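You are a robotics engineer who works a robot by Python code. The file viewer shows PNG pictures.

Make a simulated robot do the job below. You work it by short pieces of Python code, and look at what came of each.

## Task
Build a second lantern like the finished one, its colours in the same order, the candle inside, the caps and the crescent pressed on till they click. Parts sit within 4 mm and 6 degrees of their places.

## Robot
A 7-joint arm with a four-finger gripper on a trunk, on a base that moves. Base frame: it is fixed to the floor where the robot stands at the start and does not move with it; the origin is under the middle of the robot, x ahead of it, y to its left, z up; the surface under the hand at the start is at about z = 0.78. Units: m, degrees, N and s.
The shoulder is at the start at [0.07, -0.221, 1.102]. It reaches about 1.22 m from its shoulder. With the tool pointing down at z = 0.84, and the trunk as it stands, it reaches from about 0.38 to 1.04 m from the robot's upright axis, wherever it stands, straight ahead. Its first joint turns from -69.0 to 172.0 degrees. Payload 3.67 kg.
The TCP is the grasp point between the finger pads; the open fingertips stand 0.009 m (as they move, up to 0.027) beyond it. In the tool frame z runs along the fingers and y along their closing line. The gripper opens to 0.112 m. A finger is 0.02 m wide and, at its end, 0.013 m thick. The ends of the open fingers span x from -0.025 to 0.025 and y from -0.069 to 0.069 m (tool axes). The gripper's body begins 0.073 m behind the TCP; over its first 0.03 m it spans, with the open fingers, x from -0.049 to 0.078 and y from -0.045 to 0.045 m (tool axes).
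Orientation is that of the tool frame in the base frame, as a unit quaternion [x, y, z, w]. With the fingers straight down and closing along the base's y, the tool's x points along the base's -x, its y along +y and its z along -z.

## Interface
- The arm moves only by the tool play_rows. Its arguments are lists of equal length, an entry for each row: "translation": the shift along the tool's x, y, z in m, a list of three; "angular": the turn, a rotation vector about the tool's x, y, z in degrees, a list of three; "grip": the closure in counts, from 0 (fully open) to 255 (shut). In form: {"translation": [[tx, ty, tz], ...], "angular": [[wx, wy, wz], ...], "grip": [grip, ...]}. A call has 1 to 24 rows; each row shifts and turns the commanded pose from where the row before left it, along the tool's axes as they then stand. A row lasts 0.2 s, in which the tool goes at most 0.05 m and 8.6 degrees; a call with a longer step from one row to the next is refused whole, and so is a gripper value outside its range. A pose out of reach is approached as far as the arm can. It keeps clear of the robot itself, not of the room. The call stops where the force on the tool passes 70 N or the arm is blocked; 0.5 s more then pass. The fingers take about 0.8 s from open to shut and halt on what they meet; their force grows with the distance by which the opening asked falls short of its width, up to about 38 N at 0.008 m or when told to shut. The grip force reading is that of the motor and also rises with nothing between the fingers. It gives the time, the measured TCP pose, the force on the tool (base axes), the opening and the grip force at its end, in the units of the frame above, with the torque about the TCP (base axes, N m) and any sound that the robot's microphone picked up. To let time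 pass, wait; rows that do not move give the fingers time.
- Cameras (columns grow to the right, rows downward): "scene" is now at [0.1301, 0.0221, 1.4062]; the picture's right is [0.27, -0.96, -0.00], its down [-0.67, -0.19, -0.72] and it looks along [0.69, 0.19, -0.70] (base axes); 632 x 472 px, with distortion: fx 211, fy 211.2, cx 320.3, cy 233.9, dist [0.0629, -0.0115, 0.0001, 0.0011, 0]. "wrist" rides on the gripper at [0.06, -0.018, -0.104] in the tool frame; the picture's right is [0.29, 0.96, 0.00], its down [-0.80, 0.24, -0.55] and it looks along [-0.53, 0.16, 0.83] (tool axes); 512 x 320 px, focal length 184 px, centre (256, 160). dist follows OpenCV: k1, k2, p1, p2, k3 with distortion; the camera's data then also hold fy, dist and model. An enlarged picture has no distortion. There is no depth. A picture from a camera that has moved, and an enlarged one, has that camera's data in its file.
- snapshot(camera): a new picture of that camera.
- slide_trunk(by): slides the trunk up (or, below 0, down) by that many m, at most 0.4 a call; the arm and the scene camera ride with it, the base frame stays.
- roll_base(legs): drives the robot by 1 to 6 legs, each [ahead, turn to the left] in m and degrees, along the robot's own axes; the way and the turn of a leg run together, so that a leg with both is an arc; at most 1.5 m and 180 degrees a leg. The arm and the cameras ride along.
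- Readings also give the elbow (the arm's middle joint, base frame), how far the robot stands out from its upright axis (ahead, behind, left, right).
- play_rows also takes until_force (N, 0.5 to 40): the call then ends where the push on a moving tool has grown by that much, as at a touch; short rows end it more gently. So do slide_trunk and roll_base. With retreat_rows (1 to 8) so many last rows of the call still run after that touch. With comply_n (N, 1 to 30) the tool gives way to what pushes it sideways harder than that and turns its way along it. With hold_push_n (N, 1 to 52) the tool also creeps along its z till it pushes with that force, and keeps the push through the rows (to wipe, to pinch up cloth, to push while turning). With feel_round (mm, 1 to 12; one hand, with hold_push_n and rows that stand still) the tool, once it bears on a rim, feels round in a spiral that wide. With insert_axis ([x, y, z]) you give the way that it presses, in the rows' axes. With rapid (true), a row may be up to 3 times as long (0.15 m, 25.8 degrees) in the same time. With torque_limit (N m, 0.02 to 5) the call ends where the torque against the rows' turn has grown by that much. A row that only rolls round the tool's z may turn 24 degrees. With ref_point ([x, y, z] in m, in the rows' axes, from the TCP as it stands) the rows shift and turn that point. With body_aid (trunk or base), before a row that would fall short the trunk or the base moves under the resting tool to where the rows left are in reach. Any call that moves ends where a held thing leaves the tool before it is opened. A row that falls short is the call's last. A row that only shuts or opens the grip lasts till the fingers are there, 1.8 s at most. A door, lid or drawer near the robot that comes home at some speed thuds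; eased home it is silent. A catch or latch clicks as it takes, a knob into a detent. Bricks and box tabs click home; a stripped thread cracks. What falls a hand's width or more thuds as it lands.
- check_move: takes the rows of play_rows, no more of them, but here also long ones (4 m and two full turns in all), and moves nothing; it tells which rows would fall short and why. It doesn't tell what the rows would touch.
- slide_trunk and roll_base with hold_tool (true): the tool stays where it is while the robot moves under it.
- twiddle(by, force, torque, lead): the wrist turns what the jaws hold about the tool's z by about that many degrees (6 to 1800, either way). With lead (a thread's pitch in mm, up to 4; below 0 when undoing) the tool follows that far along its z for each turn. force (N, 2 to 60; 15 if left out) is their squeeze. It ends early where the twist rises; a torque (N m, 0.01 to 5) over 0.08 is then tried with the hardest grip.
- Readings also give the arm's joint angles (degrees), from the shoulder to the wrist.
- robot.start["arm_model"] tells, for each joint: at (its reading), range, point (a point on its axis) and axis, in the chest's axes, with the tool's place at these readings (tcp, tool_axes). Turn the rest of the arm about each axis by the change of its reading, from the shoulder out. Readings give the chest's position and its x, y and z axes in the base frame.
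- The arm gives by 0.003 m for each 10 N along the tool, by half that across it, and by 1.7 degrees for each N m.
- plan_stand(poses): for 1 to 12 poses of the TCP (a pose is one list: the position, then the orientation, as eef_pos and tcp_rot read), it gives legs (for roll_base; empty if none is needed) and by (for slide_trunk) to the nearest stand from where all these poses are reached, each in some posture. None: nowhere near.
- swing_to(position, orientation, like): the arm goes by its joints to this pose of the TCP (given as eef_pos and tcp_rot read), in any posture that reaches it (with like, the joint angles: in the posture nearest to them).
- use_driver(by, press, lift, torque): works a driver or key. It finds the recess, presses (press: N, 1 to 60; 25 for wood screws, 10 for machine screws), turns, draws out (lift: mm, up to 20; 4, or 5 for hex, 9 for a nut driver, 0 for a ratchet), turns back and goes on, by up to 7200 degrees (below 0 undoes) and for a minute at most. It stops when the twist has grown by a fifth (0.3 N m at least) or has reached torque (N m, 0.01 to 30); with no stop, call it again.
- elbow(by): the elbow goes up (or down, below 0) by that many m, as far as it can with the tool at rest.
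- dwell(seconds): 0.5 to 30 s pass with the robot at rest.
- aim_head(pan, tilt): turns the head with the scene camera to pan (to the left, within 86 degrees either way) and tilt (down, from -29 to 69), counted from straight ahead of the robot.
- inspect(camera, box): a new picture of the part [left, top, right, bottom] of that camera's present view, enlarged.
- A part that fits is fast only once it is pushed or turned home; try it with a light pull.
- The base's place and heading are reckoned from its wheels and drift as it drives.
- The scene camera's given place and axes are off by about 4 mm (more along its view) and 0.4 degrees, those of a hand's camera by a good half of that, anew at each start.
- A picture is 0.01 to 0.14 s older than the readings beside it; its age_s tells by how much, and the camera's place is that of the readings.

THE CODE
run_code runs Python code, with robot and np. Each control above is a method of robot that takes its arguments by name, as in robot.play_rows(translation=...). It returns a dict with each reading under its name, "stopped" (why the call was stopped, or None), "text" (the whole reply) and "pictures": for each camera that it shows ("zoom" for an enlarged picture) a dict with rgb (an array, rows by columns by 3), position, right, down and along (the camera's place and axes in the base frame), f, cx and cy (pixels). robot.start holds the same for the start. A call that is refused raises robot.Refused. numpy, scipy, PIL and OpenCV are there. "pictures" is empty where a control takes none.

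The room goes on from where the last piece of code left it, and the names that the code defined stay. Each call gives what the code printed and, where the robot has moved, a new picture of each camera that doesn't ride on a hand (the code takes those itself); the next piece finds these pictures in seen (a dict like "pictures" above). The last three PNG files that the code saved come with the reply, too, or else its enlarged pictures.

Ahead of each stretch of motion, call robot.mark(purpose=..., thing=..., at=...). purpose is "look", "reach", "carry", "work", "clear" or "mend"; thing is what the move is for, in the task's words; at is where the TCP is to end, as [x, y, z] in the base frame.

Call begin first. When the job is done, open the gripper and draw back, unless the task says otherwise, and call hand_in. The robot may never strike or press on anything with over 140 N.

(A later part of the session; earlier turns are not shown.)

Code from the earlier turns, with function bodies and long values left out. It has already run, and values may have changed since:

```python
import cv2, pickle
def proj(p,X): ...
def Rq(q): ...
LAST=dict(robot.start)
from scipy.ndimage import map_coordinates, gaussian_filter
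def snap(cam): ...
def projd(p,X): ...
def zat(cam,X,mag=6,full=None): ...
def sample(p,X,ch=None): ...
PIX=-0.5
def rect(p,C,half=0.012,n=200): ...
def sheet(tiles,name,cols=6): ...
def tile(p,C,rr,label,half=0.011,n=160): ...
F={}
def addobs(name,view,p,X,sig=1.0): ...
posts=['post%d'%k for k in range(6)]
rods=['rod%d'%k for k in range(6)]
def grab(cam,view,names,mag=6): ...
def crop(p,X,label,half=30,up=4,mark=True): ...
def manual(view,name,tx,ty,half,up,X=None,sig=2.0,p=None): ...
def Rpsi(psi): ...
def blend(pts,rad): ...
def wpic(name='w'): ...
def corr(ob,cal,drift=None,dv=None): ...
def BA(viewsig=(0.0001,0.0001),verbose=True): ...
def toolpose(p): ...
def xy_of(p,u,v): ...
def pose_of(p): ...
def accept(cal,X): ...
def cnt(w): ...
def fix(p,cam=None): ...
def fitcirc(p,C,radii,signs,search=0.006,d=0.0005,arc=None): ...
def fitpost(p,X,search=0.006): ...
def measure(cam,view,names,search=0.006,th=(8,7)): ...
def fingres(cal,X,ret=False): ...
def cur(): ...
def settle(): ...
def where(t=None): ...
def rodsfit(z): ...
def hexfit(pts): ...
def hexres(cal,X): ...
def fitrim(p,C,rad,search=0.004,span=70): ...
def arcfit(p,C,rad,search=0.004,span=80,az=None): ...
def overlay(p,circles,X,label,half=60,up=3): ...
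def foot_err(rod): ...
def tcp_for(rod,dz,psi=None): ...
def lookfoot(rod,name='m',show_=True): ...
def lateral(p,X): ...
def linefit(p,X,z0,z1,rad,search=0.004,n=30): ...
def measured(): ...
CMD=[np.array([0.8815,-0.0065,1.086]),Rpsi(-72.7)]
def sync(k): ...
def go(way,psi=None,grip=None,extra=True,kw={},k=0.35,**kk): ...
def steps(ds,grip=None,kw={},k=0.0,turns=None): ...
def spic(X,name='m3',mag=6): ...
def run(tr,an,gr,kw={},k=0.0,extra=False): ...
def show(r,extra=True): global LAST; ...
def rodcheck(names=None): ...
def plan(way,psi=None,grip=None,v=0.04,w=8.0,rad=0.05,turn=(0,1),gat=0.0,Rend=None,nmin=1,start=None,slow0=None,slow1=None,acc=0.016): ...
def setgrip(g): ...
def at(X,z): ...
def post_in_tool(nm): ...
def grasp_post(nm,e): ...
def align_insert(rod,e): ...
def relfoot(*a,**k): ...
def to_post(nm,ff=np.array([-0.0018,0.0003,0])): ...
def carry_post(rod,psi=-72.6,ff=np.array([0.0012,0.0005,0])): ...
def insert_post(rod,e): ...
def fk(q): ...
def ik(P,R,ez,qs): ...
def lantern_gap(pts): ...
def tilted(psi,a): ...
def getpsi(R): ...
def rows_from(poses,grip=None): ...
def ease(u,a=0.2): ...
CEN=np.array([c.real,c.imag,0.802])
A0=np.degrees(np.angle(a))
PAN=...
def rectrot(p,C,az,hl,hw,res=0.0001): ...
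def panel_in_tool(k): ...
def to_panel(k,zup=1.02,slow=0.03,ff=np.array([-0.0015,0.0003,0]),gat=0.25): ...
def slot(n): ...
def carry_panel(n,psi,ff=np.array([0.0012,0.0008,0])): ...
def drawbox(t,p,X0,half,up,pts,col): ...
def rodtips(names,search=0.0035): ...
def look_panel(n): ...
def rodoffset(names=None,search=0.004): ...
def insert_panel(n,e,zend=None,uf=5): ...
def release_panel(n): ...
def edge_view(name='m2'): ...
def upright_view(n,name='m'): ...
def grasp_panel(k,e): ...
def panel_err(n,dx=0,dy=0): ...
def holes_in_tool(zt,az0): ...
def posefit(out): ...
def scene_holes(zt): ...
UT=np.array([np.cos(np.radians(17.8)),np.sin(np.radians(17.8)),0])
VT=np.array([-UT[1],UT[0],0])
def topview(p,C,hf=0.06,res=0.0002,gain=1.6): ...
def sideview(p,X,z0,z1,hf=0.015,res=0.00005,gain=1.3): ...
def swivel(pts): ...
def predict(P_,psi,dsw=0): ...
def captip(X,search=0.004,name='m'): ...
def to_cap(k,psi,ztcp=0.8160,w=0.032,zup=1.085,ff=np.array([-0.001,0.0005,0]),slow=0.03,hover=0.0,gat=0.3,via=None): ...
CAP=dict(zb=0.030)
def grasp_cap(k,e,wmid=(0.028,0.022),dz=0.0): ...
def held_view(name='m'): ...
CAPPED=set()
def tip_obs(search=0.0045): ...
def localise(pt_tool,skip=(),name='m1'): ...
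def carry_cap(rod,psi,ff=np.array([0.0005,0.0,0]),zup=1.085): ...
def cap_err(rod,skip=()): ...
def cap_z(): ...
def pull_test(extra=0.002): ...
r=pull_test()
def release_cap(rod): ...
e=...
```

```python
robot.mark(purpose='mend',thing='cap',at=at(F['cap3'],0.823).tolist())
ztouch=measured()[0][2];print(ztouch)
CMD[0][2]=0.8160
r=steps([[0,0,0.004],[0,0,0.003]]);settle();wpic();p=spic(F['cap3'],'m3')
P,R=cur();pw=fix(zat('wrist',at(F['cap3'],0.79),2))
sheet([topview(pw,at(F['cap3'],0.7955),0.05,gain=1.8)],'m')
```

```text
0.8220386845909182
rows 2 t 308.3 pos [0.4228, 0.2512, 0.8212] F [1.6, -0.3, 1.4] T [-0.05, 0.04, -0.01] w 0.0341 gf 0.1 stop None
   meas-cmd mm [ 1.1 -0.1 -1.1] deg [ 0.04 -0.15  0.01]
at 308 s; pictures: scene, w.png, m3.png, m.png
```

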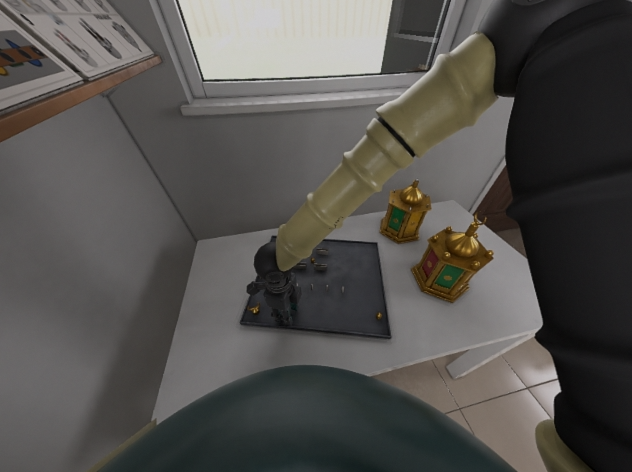

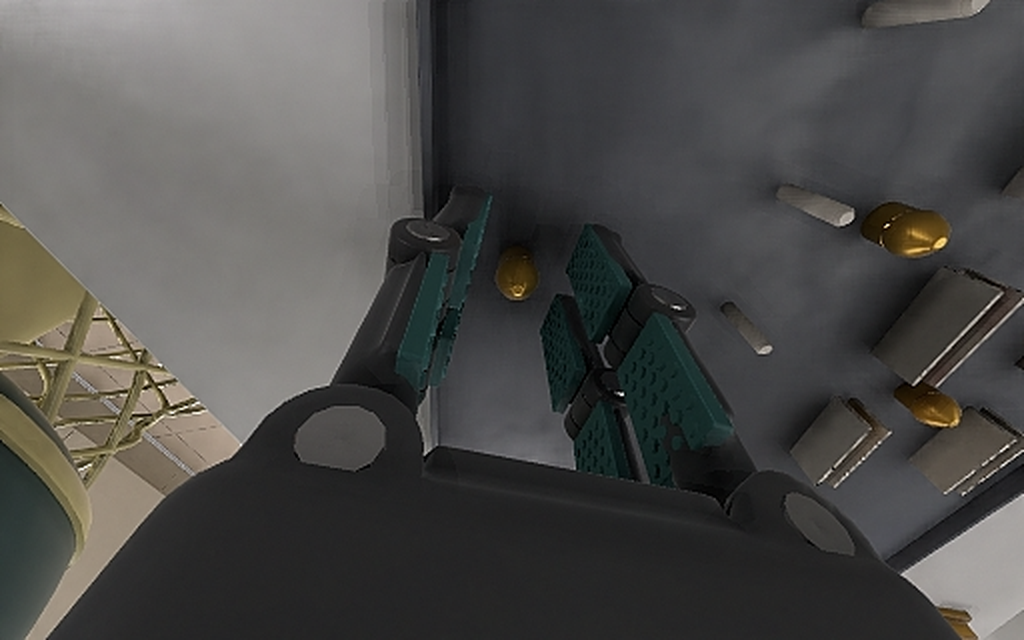

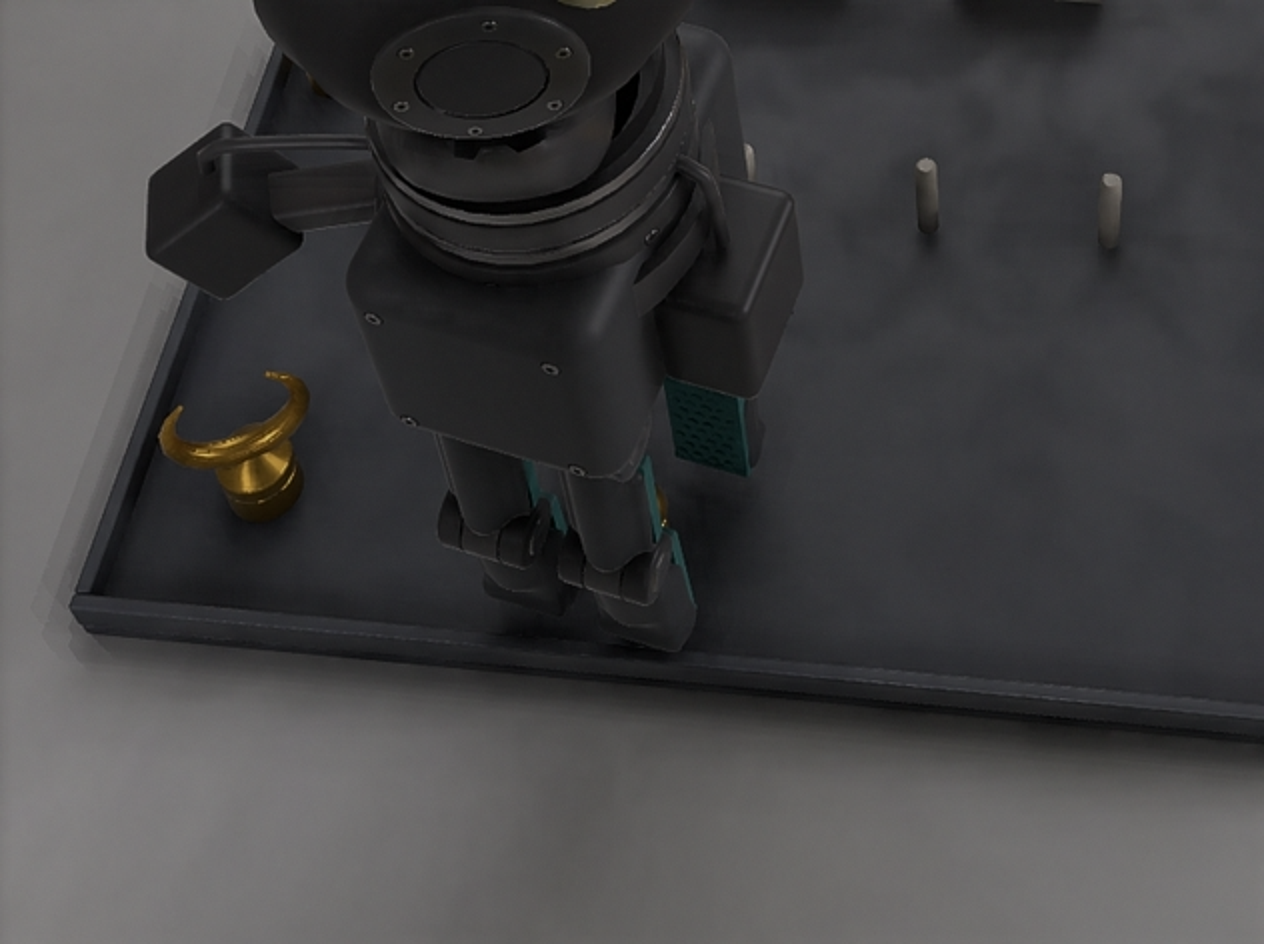

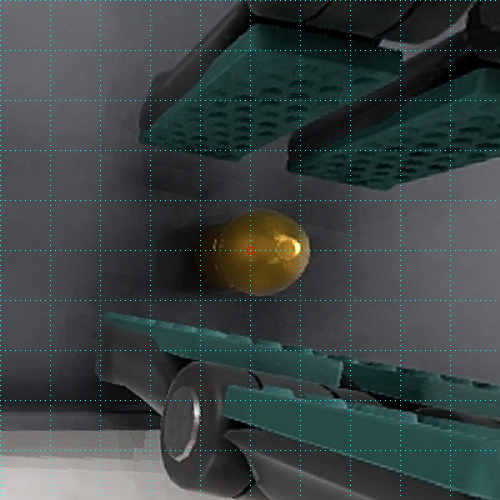

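```python
def captip(X,search=0.004):
    P,R=cur();p=fix(zat('wrist',X-[0,0,0.01]));rgb=gaussian_filter(p['rgb'].astype(float),(0.8,0.8,0))
    az=np.arctan2(*(p['position']-X)[[1,0]]);parts=[]
    for rad,dz,a0,a1,n in((0.00205,0,0,360,24),(0.0075,-0.0232,-60,60,16),(0.00835,-0.0088,75,115,8),(0.00835,-0.0088,245,285,8)):
        an=az+np.radians(np.linspace(a0,a1,n,endpoint=a1<360));U=np.stack([np.cos(an),np.sin(an),0*an],1);parts.append((U*(rad+0.0003)+[0,0,dz],U*(rad-0.0003)+[0,0,dz]))
    A_=np.vstack([a for a,b in parts]);B_=np.vstack([b for a,b in parts])
    def val(Y):
        uv=proj(p,Y.reshape(-1,3));return np.stack([map_coordinates(rgb[...,c],[uv[:,1]+PIX,uv[:,0]+PIX],order=1,mode='nearest') for c in range(3)],-1).reshape(Y.shape[:-1]+(3,))
    c0=X.copy()
    for s_,st in((search,0.0002),(0.0003,0.00005)):
        gx=np.arange(-s_,s_+1e-9,st);Cs=np.array([[c0[0]+a,c0[1]+b,X[2]] for a in gx for b in gx])
        S_=np.sqrt(np.minimum(np.linalg.norm(val(Cs[:,None]+A_)-val(Cs[:,None]+B_),axis=-1),35)).mean(1);c0=Cs[S_.argmax()]
    C=c0;e=R.T@(C-P);print('cap tip in tool mm',(e*1000).round(2),round(S_.max(),1))
    return e,overlay(p,[(C,0.00205,(0,255,255)),(C-[0,0,0.0088],0.00825,(0,255,255)),(C-[0,0,0.0232],0.0075,(255,0,0))],X-[0,0,0.01],'wrist',130,2)
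e,t0=captip(F['cap3'])
robot.mark(purpose='reach',thing='cap',at=at(F['cap3'],0.8165).tolist())
d=CMD[1]@np.array([e[0],e[1],0])
r=steps([d+[0,0,0.0],[0,0,-0.002],[0,0,-0.002],[0,0,-0.002]],grip=cnt(0.023),kw=dict(until_force=4));settle()
e,t1=captip(F['cap3'])
if not r['stopped'] and np.abs(e[:2]).max()<0.003:
    grasp_cap('cap3',e,wmid=(0.023,0.023))
    sheet([t0,t1,held_view()],'m2',3)
    if 0.0105<LAST['grip_width']<0.0145:
        e=carry_cap('rod3',A0-90,ff=np.array([0.001,0.0003,0]),zup=1.04);spic(at(CEN,0.96),'m3')
```

```text
cap tip in tool mm [-1.47  0.   13.7 ] 5.1
rows 4 t 309.4 pos [0.4233, 0.2499, 0.8151] F [0.5, -0.6, -0.4] T [-0.06, 0.01, 0.0] w 0.0227 gf 0.0 stop None
   meas-cmd mm [ 2.1 -0.9 -1.9] deg [ 0.04 -0.12  0.03]
cap tip in tool mm [ 0.79 -1.12  6.47] 5.3
rows 3 t 310.4 pos [0.423, 0.2494, 0.8167] F [0.5, -0.1, 0.6] T [0.0, 0.01, -0.01] w 0.0124 gf 37.5 stop None
   meas-cmd mm [ 2.4 -0.6 -0.9] deg [ 0.06 -0.14  0.02]
cap foot below TCP 0.031044002822749772
rows 21 t 315.0 pos [0.8822, -0.0096, 0.9838] F [-0.4, 0.6, -0.4] T [-0.03, -0.01, 0.02] w 0.0124 gf 37.6 stop None
   q [121.6, 30.7, 55.0, 92.8, 117.1, 72.8, -39.1] elbow [0.6026, -0.3845, 1.3286]
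   meas-cmd mm [-1.  -2.9  0.4] deg [ 0.26 -0.13  0.04]
tips mm {'rod0': [-4.0, -0.7], 'rod4': [-0.8, -1.1], 'rod5': [-1.0, -1.3]}
  shift [0.12 1.04 1.17] [-0.04 -0.04  0.05] max res 6.0
cap foot - rod tip mm [-0.47 -1.48  6.32]
at 315 s; pictures: scene, m2.png, m1.png, m3.png
```

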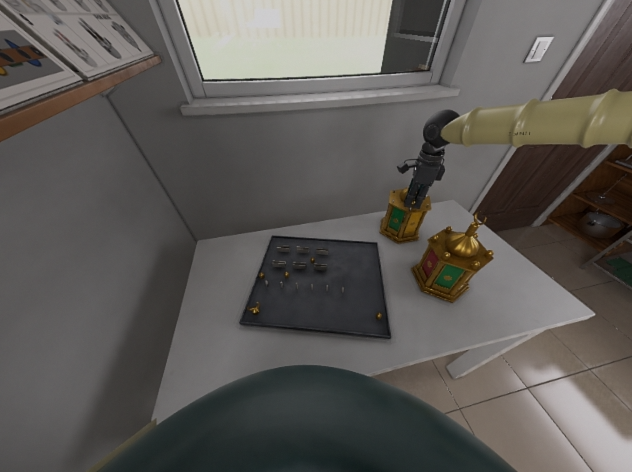

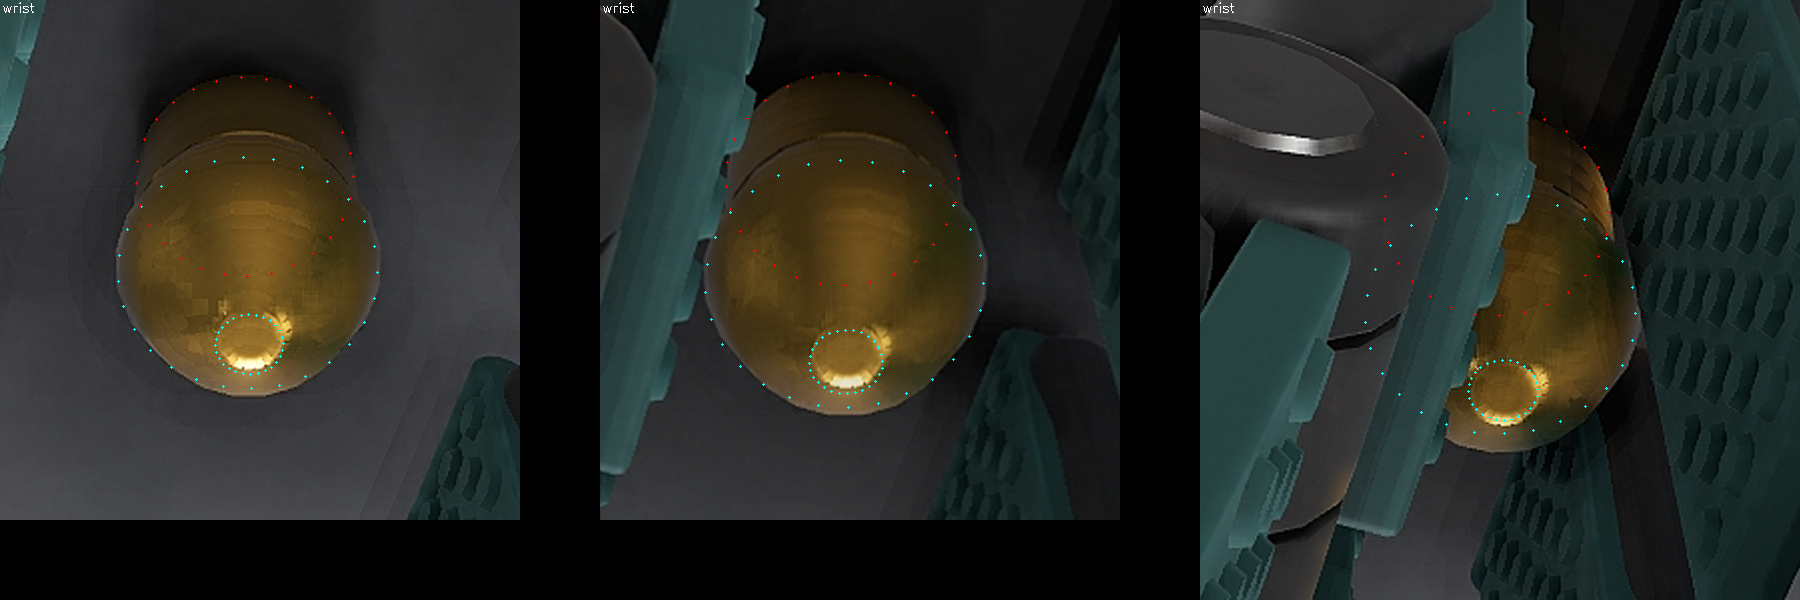

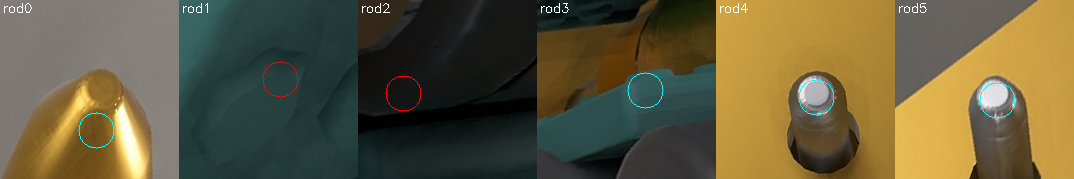

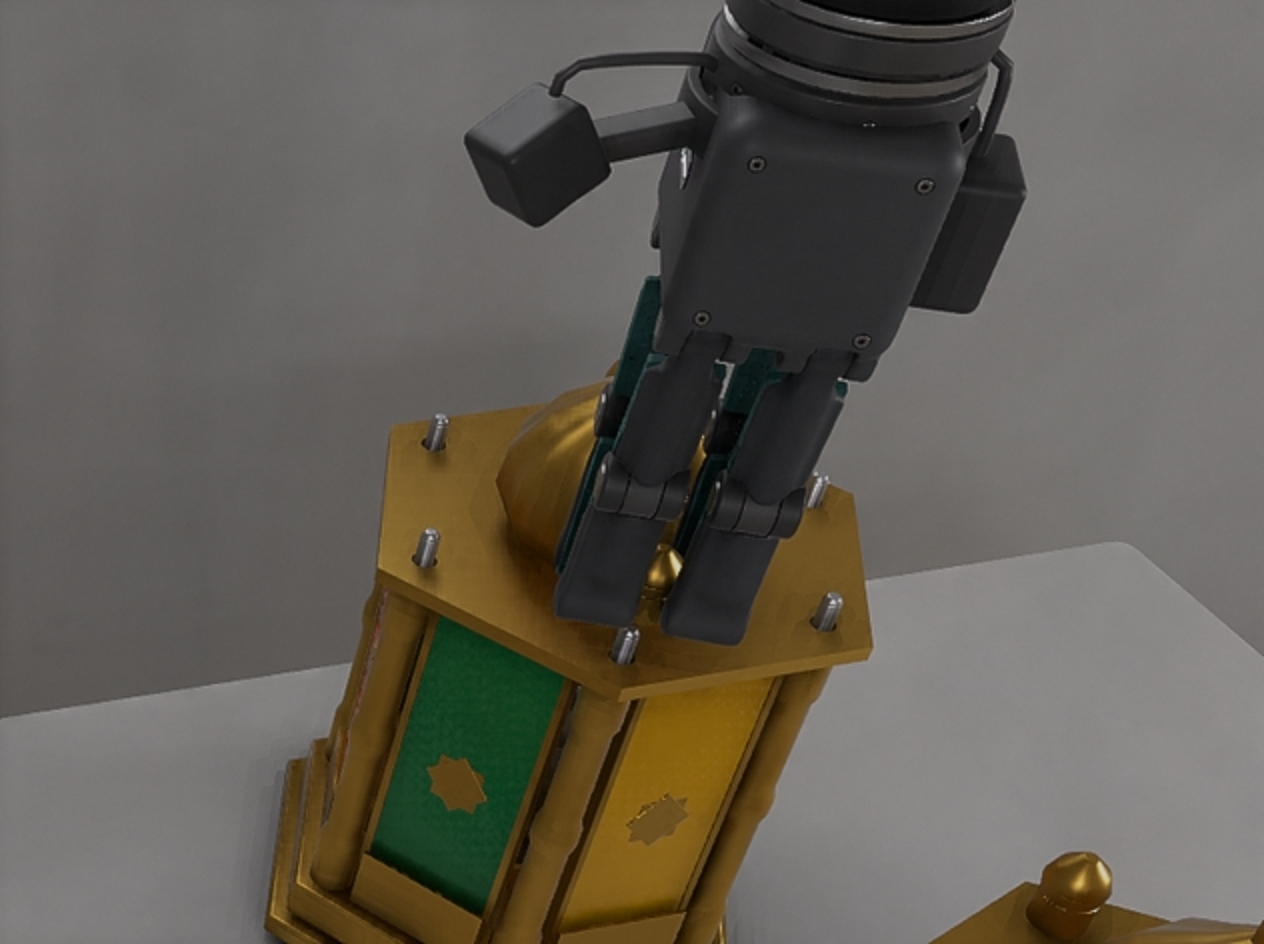

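```python
def cap_model(p,X,search=0.004,base=True):
    rgb=gaussian_filter(p['rgb'].astype(float),(0.8,0.8,0));az=np.arctan2(*(p['position']-X)[[1,0]]);parts=[]
    for rad,dz,a0,a1,n in((0.00205,0,0,360,24),(0.00835,-0.0088,75,115,10),(0.00835,-0.0088,245,285,10))+(((0.0075,-0.0232,-60,60,16),) if base else()):
        an=az+np.radians(np.linspace(a0,a1,n,endpoint=a1<360));U=np.stack([np.cos(an),np.sin(an),0*an],1);parts.append((U*(rad+0.0003)+[0,0,dz],U*(rad-0.0003)+[0,0,dz]))
    A_=np.vstack([a for a,b in parts]);B_=np.vstack([b for a,b in parts])
    def val(Y):
        uv=proj(p,Y.reshape(-1,3));return np.stack([map_coordinates(rgb[...,c],[uv[:,1]+PIX,uv[:,0]+PIX],order=1,mode='nearest') for c in range(3)],-1).reshape(Y.shape[:-1]+(3,))
    c0=X.copy()
    for s_,st in((search,0.0002),(0.0003,0.00005)):
        gx=np.arange(-s_,s_+1e-9,st);Cs=np.array([[c0[0]+a,c0[1]+b,X[2]] for a in gx for b in gx])
        S_=np.sqrt(np.minimum(np.linalg.norm(val(Cs[:,None]+A_)-val(Cs[:,None]+B_),axis=-1),35)).mean(1);c0=Cs[S_.argmax()]
    return c0,S_.max()
def tip_obs(search=0.0045):
    full=snap('wrist');res=0.0001;hf=0.009;n=int(2*hf/res);obs={};tiles=[];fu=fix(full,'wrist')
    yy,xx=(np.mgrid[-32:33,-32:33]*res);r_=np.hypot(xx,yy);nr=lambda K:K/K.sum()
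    K=0.6*nr(np.exp(-((r_-0.0017)/0.0003)**2))+0.4*nr(1.0*(r_<0.0018))-nr(np.exp(-((r_-0.0026)/0.0003)**2))
    P,R=toolpose(full)
    for nm in rods:
        X_=F[nm]+([0,0,0.0127] if nm in CAPPED else 0);xt=R.T@(X_-P)
        if xt[0]<0.012 and abs(xt[1])<0.08: continue
        u,v=projd(fu,X_)[0]
        if not(12<u<500 and 8<v<230): continue
        p=fix(zat('wrist',X_-([0,0,0.008] if nm in CAPPED else 0),5 if nm in CAPPED else 6,full));im=rect(p,X_,hf,n);t=np.ascontiguousarray(im.astype(np.uint8));g=(np.arange(n)+0.5)*res-hf
        if nm in CAPPED:
            C,sc=cap_model(p,X_);ok=sc>4.3;i,j=(hf-(C[0]-X_[0]))/res,(hf-(C[1]-X_[1]))/res
        else:
            k=int((hf-search)/res);m=cv2.filter2D(im[...,2].astype(np.float32),-1,K.astype(np.float32))[k:n-k,k:n-k]
            i,j=np.unravel_index(m.argmax(),m.shape);i+=k;j+=k;sc=m.max();ok=sc>18;C=X_+[-g[i],-g[j],0]
        cv2.circle(t,(int(j),int(i)),19,(0,255,255) if ok else(255,0,0),1);cv2.putText(t,'%s %.1f'%(nm,sc),(2,12),0,0.42,(255,255,255),1);tiles.append(cv2.resize(t,(270,270)))
        if ok: obs[nm]=(X_,C)
    return obs,tiles,fu
def press_on(e,zseat,zb,thing,xy,push=20):
    robot.mark(purpose='work',thing=thing,at=at(xy,zseat+zb).tolist())
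    h=measured()[0][2]-zb-(zseat+0.0045);n=int(np.ceil((h-0.0015)/0.0018))
    r=steps([[-e[0]*0.7,-e[1]*0.7,-0.0005],[-e[0]*0.3,-e[1]*0.3,-0.001]]+[[0,0,-(h-0.0015)/n]]*n,kw=dict(until_force=5));print('foot z',round(measured()[0][2]-zb,4))
    if r['stopped'] and measured()[0][2]-zb>zseat+0.006: return False
    r=steps([[0,0,-0.0014]]*9,kw=dict(until_force=push));print('foot z',round(measured()[0][2]-zb,4))
    if 'heard' not in r: return False
    pull_test(0.0022);return True
e=cap_err('rod3')
if np.linalg.norm(e[:2])<0.0022: ok=press_on(e,0.9365,CAP['zb'],'cap',F['rod3']);print(ok)
spic(at(CEN,0.96),'m3');
```

```text
tips mm {'rod0': [0.1, -1.2], 'rod4': [-0.8, -1.1], 'rod5': [-1.0, -1.3]}
  shift [ 0.91  1.02 -0.19] [0.05 0.01 0.01] max res 2.0
cap foot - rod tip mm [ 0.15 -1.31  4.84]
rows 8 t 317.2 pos [0.8814, -0.0072, 0.975] F [2.5, -1.3, 0.6] T [-0.03, -0.08, 0.01] w 0.0124 gf 37.7 stop stopped in row 8: the force on the tool changed by as much as was asked; th
   meas-cmd mm [-0.9 -0.9  0. ] deg [ 0.17 -0.23  0.02]
foot z 0.9443
False
at 317 s; pictures: scene, m1.png, m3.png
```

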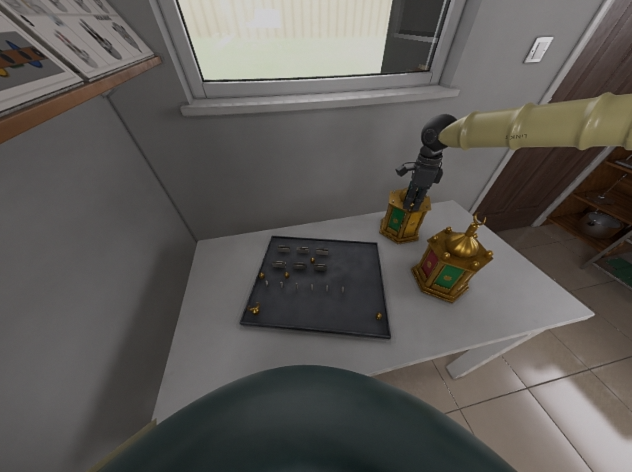

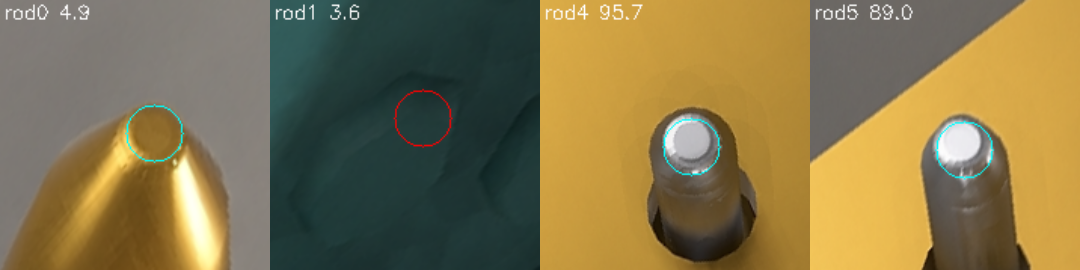

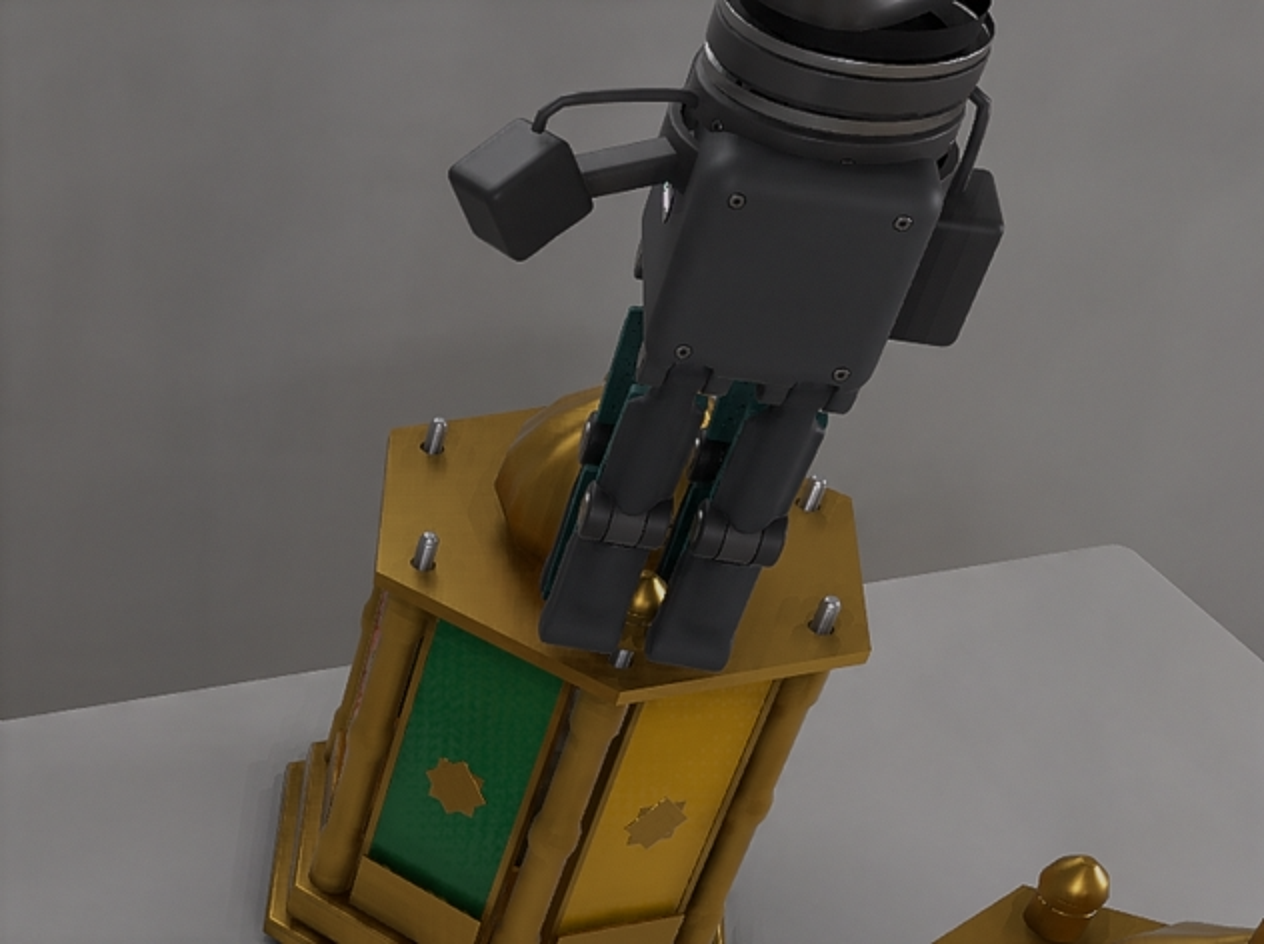

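```python
_tip_obs=tip_obs
def tip_obs(search=0.0045):
    obs,tiles,fu=_tip_obs(search)
    for nm,(X_,C) in list(obs.items()):
        if nm in CAPPED: continue
        p=fix(zat('wrist',X_));im=gaussian_filter(rect(p,C,0.003,120)[...,2],2)
        if im[52:68,52:68].mean()>165:
            m=(im>0.88*np.median(im[52:68,52:68])).astype(np.uint8);dt=cv2.distanceTransform(m,cv2.DIST_L2,5);i,j=np.unravel_index(gaussian_filter(dt,1.5).argmax(),dt.shape)
            obs[nm]=(X_,C+[-(i-59.5)*0.00005,-(j-59.5)*0.00005,0])
    return obs,tiles,fu
r=steps([[0.0007,-0.00035,-0.001]]+[[0,0,-0.0014]]*10,kw=dict(until_force=20));print('foot z',cap_z())
if 'heard' in r: pull_test(0.002)
spic(at(CEN,0.96),'m3');
```

```text
rows 11 t 319.7 pos [0.8824, -0.0089, 0.968] F [2.7, -4.1, 16.7] T [-0.08, -0.07, -0.03] w 0.0124 gf 37.5 stop None
   ** heard snap
   meas-cmd mm [-0.7 -2.4  7.6] deg [ 0.   -0.3   0.04]
foot z 0.9369227246105307
rows 5 t 320.8 pos [0.8825, -0.0088, 0.968] F [2.9, -3.6, -3.1] T [-0.08, -0.11, 0.0] w 0.0124 gf 37.7 stop None
   ** mean force [1.61, -4.57, -3.18]
   meas-cmd mm [ 0.  -1.4 -2.3] deg [ 0.02 -0.17  0.08]
rose mm -0.3
at 321 s; pictures: scene, m3.png
```

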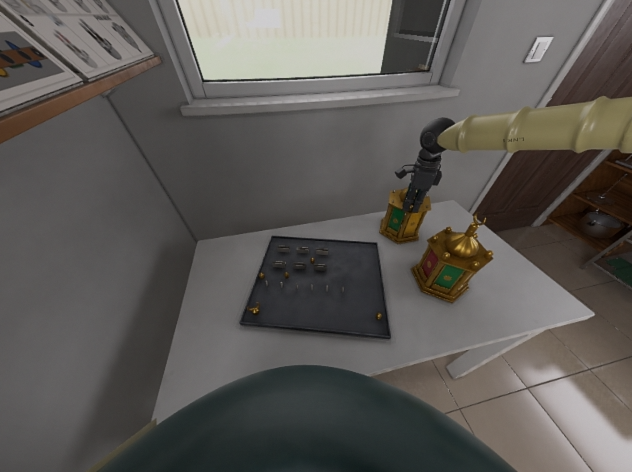

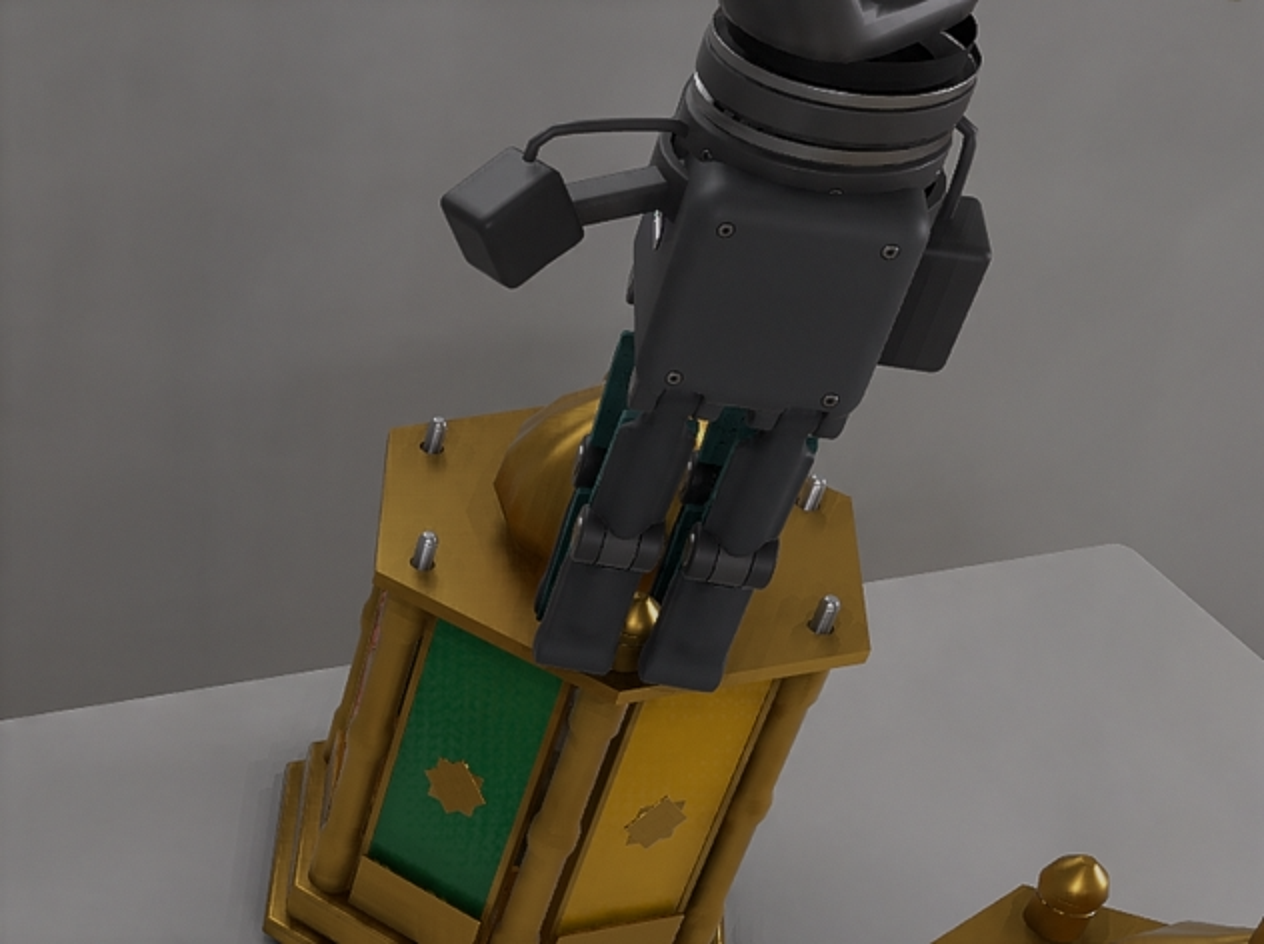

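```python
def UV(X): return np.array([X@UT,X@VT])
ob=[];lin=lambda a,b,n=60:np.linspace(a,b,n)
for k in PAN:
    c=UV(F['pan'+k]);cs=[c+[su*0.0062,sv*0.023] for su,sv in((1,1),(1,-1),(-1,-1),(-1,1))]
    for i in range(4): ob+=list(lin(cs[i],cs[(i+1)%4],40))
for k in posts: ob+=[UV(F[k])+0.003*np.array([np.cos(a),np.sin(a)]) for a in np.linspace(0,6.28,12)]
TALL=np.array(ob);uf=UV(F['cap3'])[0]-0.033;vl=UV(F['cap0'])[1]+0.0144;vr=UV(F['cap4'])[1]-0.0236
RIM=np.vstack([lin([uf,vl],[uf,vr],900),lin([uf,vl],[uf+0.35,vl],800),lin([uf,vr],[uf+0.35,vr],800)])
def room(X,psi,w,obst,off=(0,0)):
    R=Rpsi(psi);ax=UV(R[:,0]);ay=UV(R[:,1]);d=obst-UV(X);x=d@ax-off[0];y=d@ay-off[1]
    dx=np.abs(np.abs(x)-0.0154)-0.0104;dy=np.abs(np.abs(y)-(w/2+0.0066))-0.0066
    return (np.hypot(np.maximum(dx,0),np.maximum(dy,0))+np.minimum(np.maximum(dx,dy),0)).min()
print('cap5 in tray frame vs holder',UV(F['cap5'])-UV(F['panyF']))
F['cres']=np.array([0.392,0.343,0.8])
for k in('cap1','cap5','cap0','cap4'):
    for w in(0.024,0.028):
        rs=[(round(1000*min(room(F[k],ps_,w_,TALL) for w_ in(w,0.018,0.0124)),1),round(1000*room(F[k],ps_,w,TALL),1),round(1000*room(F[k],ps_,w,RIM),1),ps_) for ps_ in range(-180,0,2)]
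        print(k,w,'(all widths, open, rim, psi)',sorted(rs,reverse=True)[:3],[r_ for r_ in rs if r_[3] in(-24,-144)])
```

```text
cap5 in tray frame vs holder [0.0307 0.0319]
cap1 0.024 (all widths, open, rim, psi) [(np.float64(9.4), np.float64(9.4), np.float64(72.6), -72), (np.float64(8.8), np.float64(8.8), np.float64(73.2), -162), (np.float64(8.6), np.float64(8.6), np.float64(71.9), -74)] [(np.float64(2.3), np.float64(2.3), np.float64(66.5), -144), (np.float64(7.5), np.float64(7.5), np.float64(62.5), -24)]
cap1 0.028 (all widths, open, rim, psi) [(np.float64(8.8), np.float64(8.8), np.float64(71.2), -162), (np.float64(7.9), np.float64(7.9), np.float64(70.5), -164), (np.float64(7.9), np.float64(7.9), np.float64(70.3), -160)] [(np.float64(1.7), np.float64(1.7), np.float64(64.6), -144), (np.float64(5.8), np.float64(5.8), np.float64(61.0), -24)]
cap5 0.024 (all widths, open, rim, psi) [(np.float64(3.1), np.float64(3.5), np.float64(145.8), -136), (np.float64(3.0), np.float64(3.0), np.float64(146.2), -138), (np.float64(2.4), np.float64(2.4), np.float64(146.7), -140)] [(np.float64(1.3), np.float64(1.3), np.float64(147.8), -144), (np.float64(-2.2), np.float64(-2.2), np.float64(143.8), -24)]
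cap5 0.028 (all widths, open, rim, psi) [(np.float64(1.9), np.float64(1.9), np.float64(143.6), -134), (np.float64(1.7), np.float64(1.7), np.float64(145.1), -48), (np.float64(1.5), np.float64(1.5), np.float64(144.0), -136)] [(np.float64(-0.7), np.float64(-0.7), np.float64(145.9), -144), (np.float64(-4.2), np.float64(-4.2), np.float64(142.3), -24)]
cap0 0.024 (all widths, open, rim, psi) [(np.float64(15.3), np.float64(15.3), np.float64(-1.9), -32), (np.float64(15.1), np.float64(17.8), np.float64(-1.4), -122), (np.float64(15.0), np.float64(15.0), np.float64(-1.7), -30)] [(np.float64(10.9), np.float64(10.9), np.float64(-6.3), -144), (np.float64(14.3), np.float64(14.3), np.float64(-1.5), -24)]
cap0 0.028 (all widths, open, rim, psi) [(np.float64(15.1), np.float64(19.0), np.float64(-2.2), -122), (np.float64(14.6), np.float64(18.2), np.float64(-1.7), -120), (np.float64(14.6), np.float64(18.0), np.float64(-2.7), -124)] [(np.float64(10.9), np.float64(10.9), np.float64(-6.6), -144), (np.float64(12.3), np.float64(12.3), np.float64(-1.7), -24)]
cap4 0.024 (all widths, open, rim, psi) [(np.float64(101.5), np.float64(101.5), np.float64(-6.5), -16), (np.float64(101.4), np.float64(101.4), np.float64(-6.5), -18), (np.float64(101.3), np.float64(101.3), np.float64(-6.6), -14)] [(np.float64(90.9), np.float64(90.9), np.float64(-6.5), -144), (np.float64(100.3), np.float64(100.3), np.float64(-6.6), -24)]
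cap4 0.028 (all widths, open, rim, psi) [(np.float64(100.9), np.float64(101.6), np.float64(-6.6), -106), (np.float64(100.8), np.float64(101.4), np.float64(-6.5), -108), (np.float64(100.7), np.float64(101.0), np.float64(-6.4), -104)] [(np.float64(89.8), np.float64(89.8), np.float64(-6.6), -144), (np.float64(98.3), np.float64(98.3), np.float64(-6.5), -24)]
at 321 s; pictures: none, as the robot has not moved
```

```python
def descend_cap(k,e,ztcp,n=6):
    d=CMD[1]@np.array([e[0],e[1],0]);h=0.5*(measured()[0][2]+CMD[0][2])-ztcp
    r=steps([d*0.7+[0,0,-0.0008],d*0.3+[0,0,-0.0017]]+[[0,0,-(h-0.0045)/n]]*n+[[0,0,-0.002]],kw=dict(until_force=4));settle()
    e,t=captip(F[k]);return r,e,t
release_cap('rod3')
e=to_cap('cap1',-162.2,w=0.028,zup=1.04,hover=0.026,ff=np.array([-0.0018,0.001,0]),gat=0.2)
if np.abs(e[:2]).max()<0.0045:
    r,e,t=descend_cap('cap1',e,0.8165,4)
    if not r['stopped'] and np.abs(e[:2]).max()<0.003:
        grasp_cap('cap1',e,wmid=(0.024,0.020));sheet([t,held_view()],'m2',3)
        if 0.0105<LAST['grip_width']<0.0145:
            e=carry_cap('rod4',A0-150,ff=np.array([0.001,0.001,0]),zup=1.04);spic(at(CEN,0.96),'m3')
```

```text
rows 1 t 322.2 pos [0.8814, -0.0073, 0.9671] F [-0.1, 0.8, 0.1] T [0.0, 0.02, 0.01] w 0.0218 gf 0.2 stop None
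   ** mean force [0.1, -1.11, -0.56]
   meas-cmd mm [-0.8 -0.8 -2.7] deg [ 0.02 -0.18  0.15]
rows 21 t 326.9 pos [0.5443, 0.3226, 0.8424] F [0.0, -0.8, 0.1] T [0.01, 0.02, 0.0] w 0.028 gf 0.0 stop None
   q [130.8, -13.1, 50.1, 108.2, 130.5, 39.7, 76.6] elbow [0.5391, -0.0047, 1.4155]
   meas-cmd mm [ 1.2 -0.8 -0. ] deg [ 0.26 -0.08  0.06]
cap tip in tool mm [-0.51  1.41 33.04] 5.1
rows 7 t 328.8 pos [0.5443, 0.3226, 0.8152] F [-0.9, -0.3, -0.1] T [-0.01, -0.03, 0.01] w 0.028 gf 0.1 stop None
   meas-cmd mm [-0.8  1.2 -0.9] deg [ 0.17 -0.1   0.  ]
cap tip in tool mm [0.42 1.09 7.25] 5.3
rows 3 t 329.9 pos [0.5458, 0.3213, 0.8152] F [0.1, 0.4, 0.2] T [0.0, -0.01, -0.04] w 0.0121 gf 37.7 stop None
   meas-cmd mm [ 1.1  0.3 -1.7] deg [ 0.12 -0.05  0.04]
cap foot below TCP 0.030179119703150015
rows 19 t 334.1 pos [0.9094, 0.0542, 0.9825] F [-0.3, 0.5, -0.4] T [0.04, 0.02, 0.02] w 0.0121 gf 37.7 stop None
   q [122.1, 21.0, 50.4, 84.9, 124.3, 69.8, 18.5] elbow [0.6198, -0.304, 1.3508]
   meas-cmd mm [-0.7 -1.8 -0.1] deg [-0.08 -0.01 -0.25]
tips mm {'rod0': [1.4, -1.1], 'rod1': [1.2, -2.4], 'rod5': [1.0, -0.4]}
  shift [-0.41 -0.44 -1.88] [ 0.09  0.   -0.  ] max res 1.9
cap foot - rod tip mm [-0.91 -0.94  2.58]
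at 334 s; pictures: scene, m2.png, m1.png, m3.png
```

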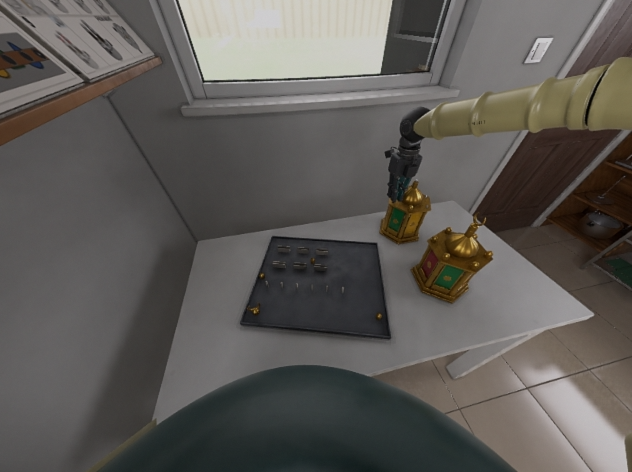

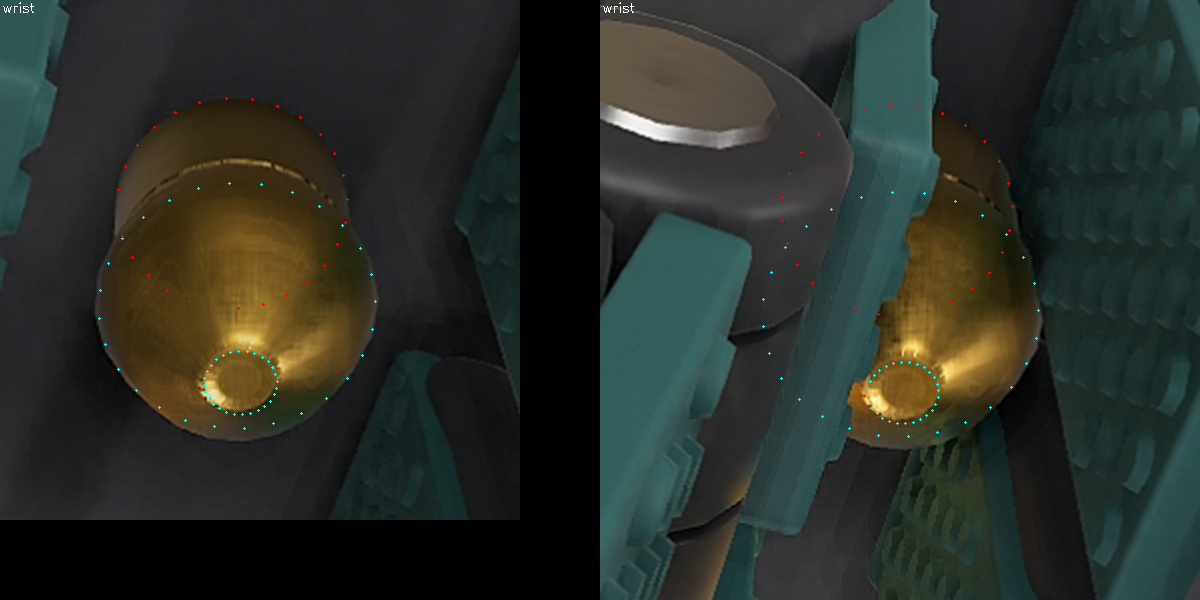

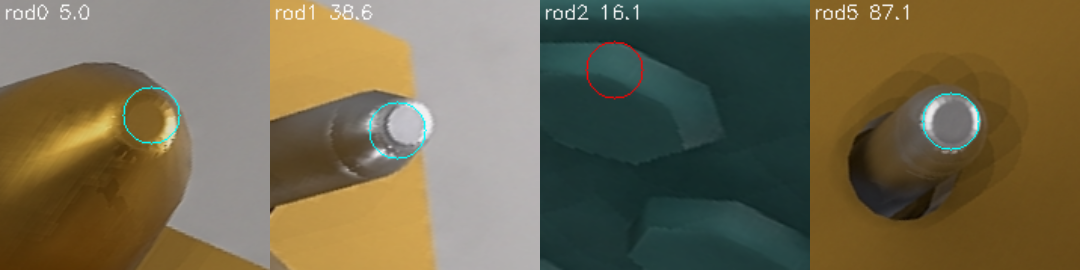

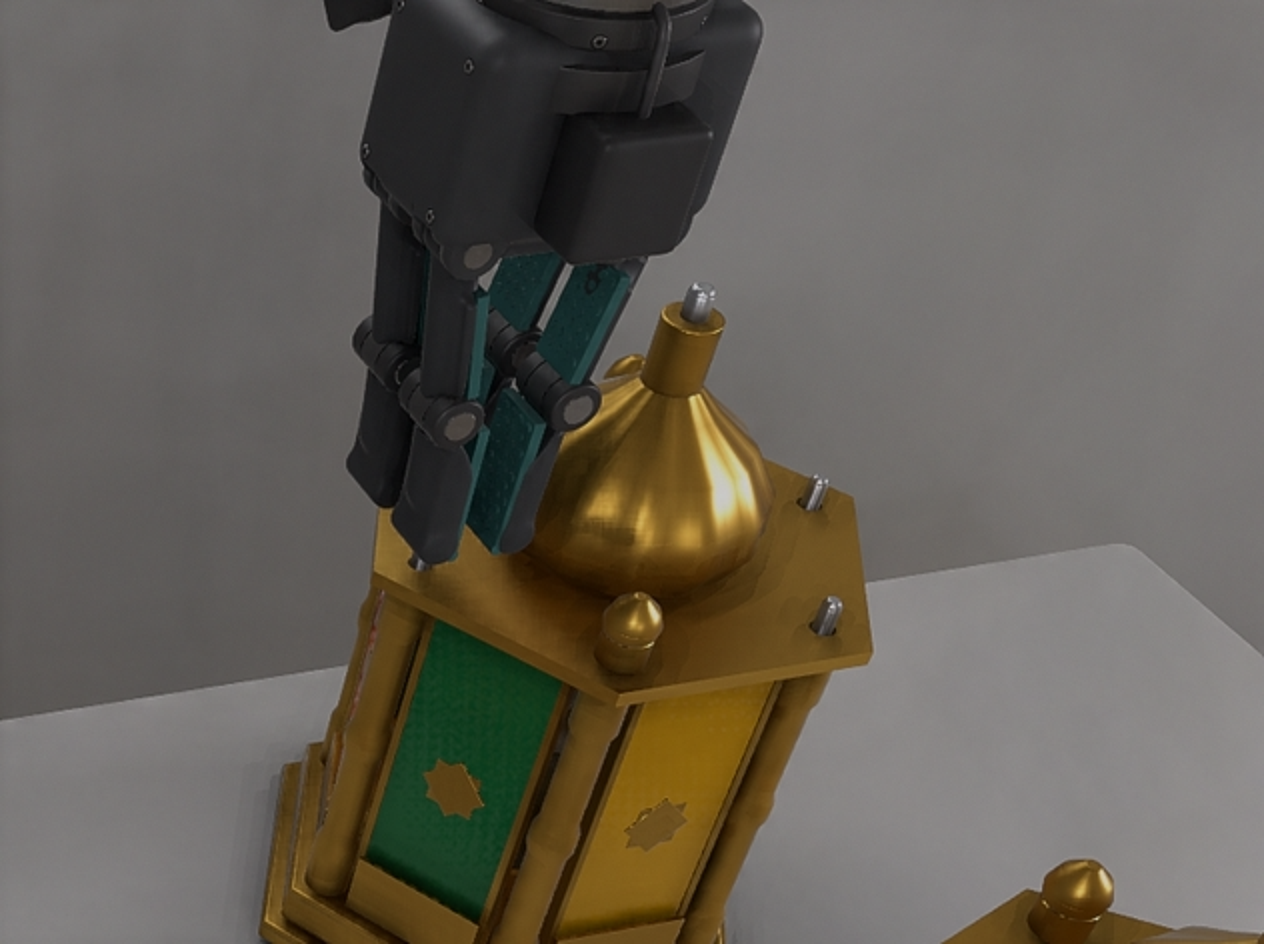

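```python
def press_on(e,zseat,zb,thing,xy,push=20,gain=0.8):
    robot.mark(purpose='work',thing=thing,at=at(xy,zseat+zb).tolist());e=e*gain
    h=measured()[0][2]-zb-(zseat+0.0045);n=int(np.ceil((h-0.0015)/0.0018))
    r=steps([[-e[0]*0.7,-e[1]*0.7,-0.0005],[-e[0]*0.3,-e[1]*0.3,-0.001]]+[[0,0,-(h-0.0015)/n]]*n,kw=dict(until_force=6));z=measured()[0][2]-zb;print('foot z',round(z,4))
    if r['stopped'] and z>zseat+0.0085: return False
    f=np.array(r['force'])*[1,1,0];give=f*0.00025 if np.linalg.norm(f)>2 else 0*f
    n=int(np.ceil((CMD[0][2]-zb-zseat+0.0075)/0.0014))
    r=steps([give+[0,0,-0.0014]]+[[0,0,-0.0014]]*(n-1),kw=dict(until_force=push));print('foot z',round(measured()[0][2]-zb,4))
    if 'heard' not in r: return False
    pull_test(0.002);return True
ok=press_on(e,0.9365,CAP['zb'],'cap',F['rod4']);print(ok)
```

```text
rows 8 t 336.1 pos [0.9092, 0.0541, 0.9711] F [1.3, -0.5, -0.3] T [-0.02, -0.05, 0.0] w 0.0116 gf 37.7 stop None
   meas-cmd mm [-1.3 -2.  -0.5] deg [-0.1   0.04 -0.1 ]
foot z 0.9406
rows 9 t 338.0 pos [0.9082, 0.0539, 0.9663] F [1.2, -3.5, 16.6] T [-0.01, -0.01, 0.04] w 0.0116 gf 37.8 stop None
   ** heard snap
   meas-cmd mm [-1.  -3.   7.7] deg [ 0.13 -0.16 -0.14]
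foot z 0.9361
rows 5 t 339.1 pos [0.9083, 0.054, 0.9663] F [0.6, -4.6, -1.5] T [0.01, -0.01, 0.0] w 0.0116 gf 37.4 stop None
   ** mean force [1.3, -4.49, -0.89]
   meas-cmd mm [-1.4 -2.1 -2.5] deg [-0.02 -0.06 -0.12]
rose mm -0.5
True
at 339 s; pictures: scene
```

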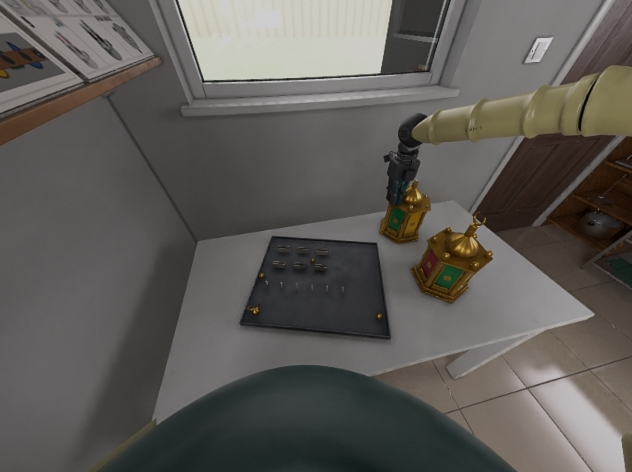

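```python
release_cap('rod4')
e=to_cap('cap5',-136,w=0.0225,zup=1.04,hover=0.024,ff=np.array([-0.001,0.001,0]),gat=0.99)
P,R=cur();pw=fix(zat('wrist',at(F['cap5'],0.80),2.2));C5=P+R@e
im=topview(pw,at(C5,0.8055),0.05,0.000125,1.7)
for w_,col in((0.0225,(255,0,0)),(0.0124,(255,255,0))):
    for sx in(1,-1):
        for sy in(1,-1):
            pts=[R@np.array([sx*x,sy*y,0]) for x,y in((0.005,w_/2),(0.0257,w_/2),(0.0257,w_/2+0.013),(0.005,w_/2+0.013))]
            cv2.polylines(im,[np.array([[(0.05-p@VT)/0.000125,(0.05-p@UT)/0.000125] for p in pts],np.int32)],True,col,1)
sheet([im],'m2');print(UV(C5)-UV(F['cap5']),getpsi(R))
```

```text
rows 1 t 340.1 pos [0.9092, 0.0549, 0.9663] F [0.2, 0.4, 0.0] T [0.0, -0.04, 0.01] w 0.0217 gf 0.1 stop None
   ** mean force [0.05, -1.02, -0.2]
   meas-cmd mm [-0.6 -1.3 -2.5] deg [-0.   -0.01 -0.16]
rows 16 t 343.8 pos [0.6397, 0.267, 0.8403] F [-0.5, -0.3, -0.3] T [0.01, 0.07, -0.02] w 0.0217 gf 0.1 stop None
   q [121.5, 0.2, 52.1, 105.5, 118.3, 49.9, 47.9] elbow [0.6173, -0.1141, 1.356]
   meas-cmd mm [ 0.9 -0.9 -1. ] deg [ 0.19 -0.09 -0.  ]
cap tip in tool mm [-1.48  0.45 32.19] 4.5
[-0.0026 -0.0004] -136.03946652178928
at 344 s; pictures: scene, m.png, m2.png
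```

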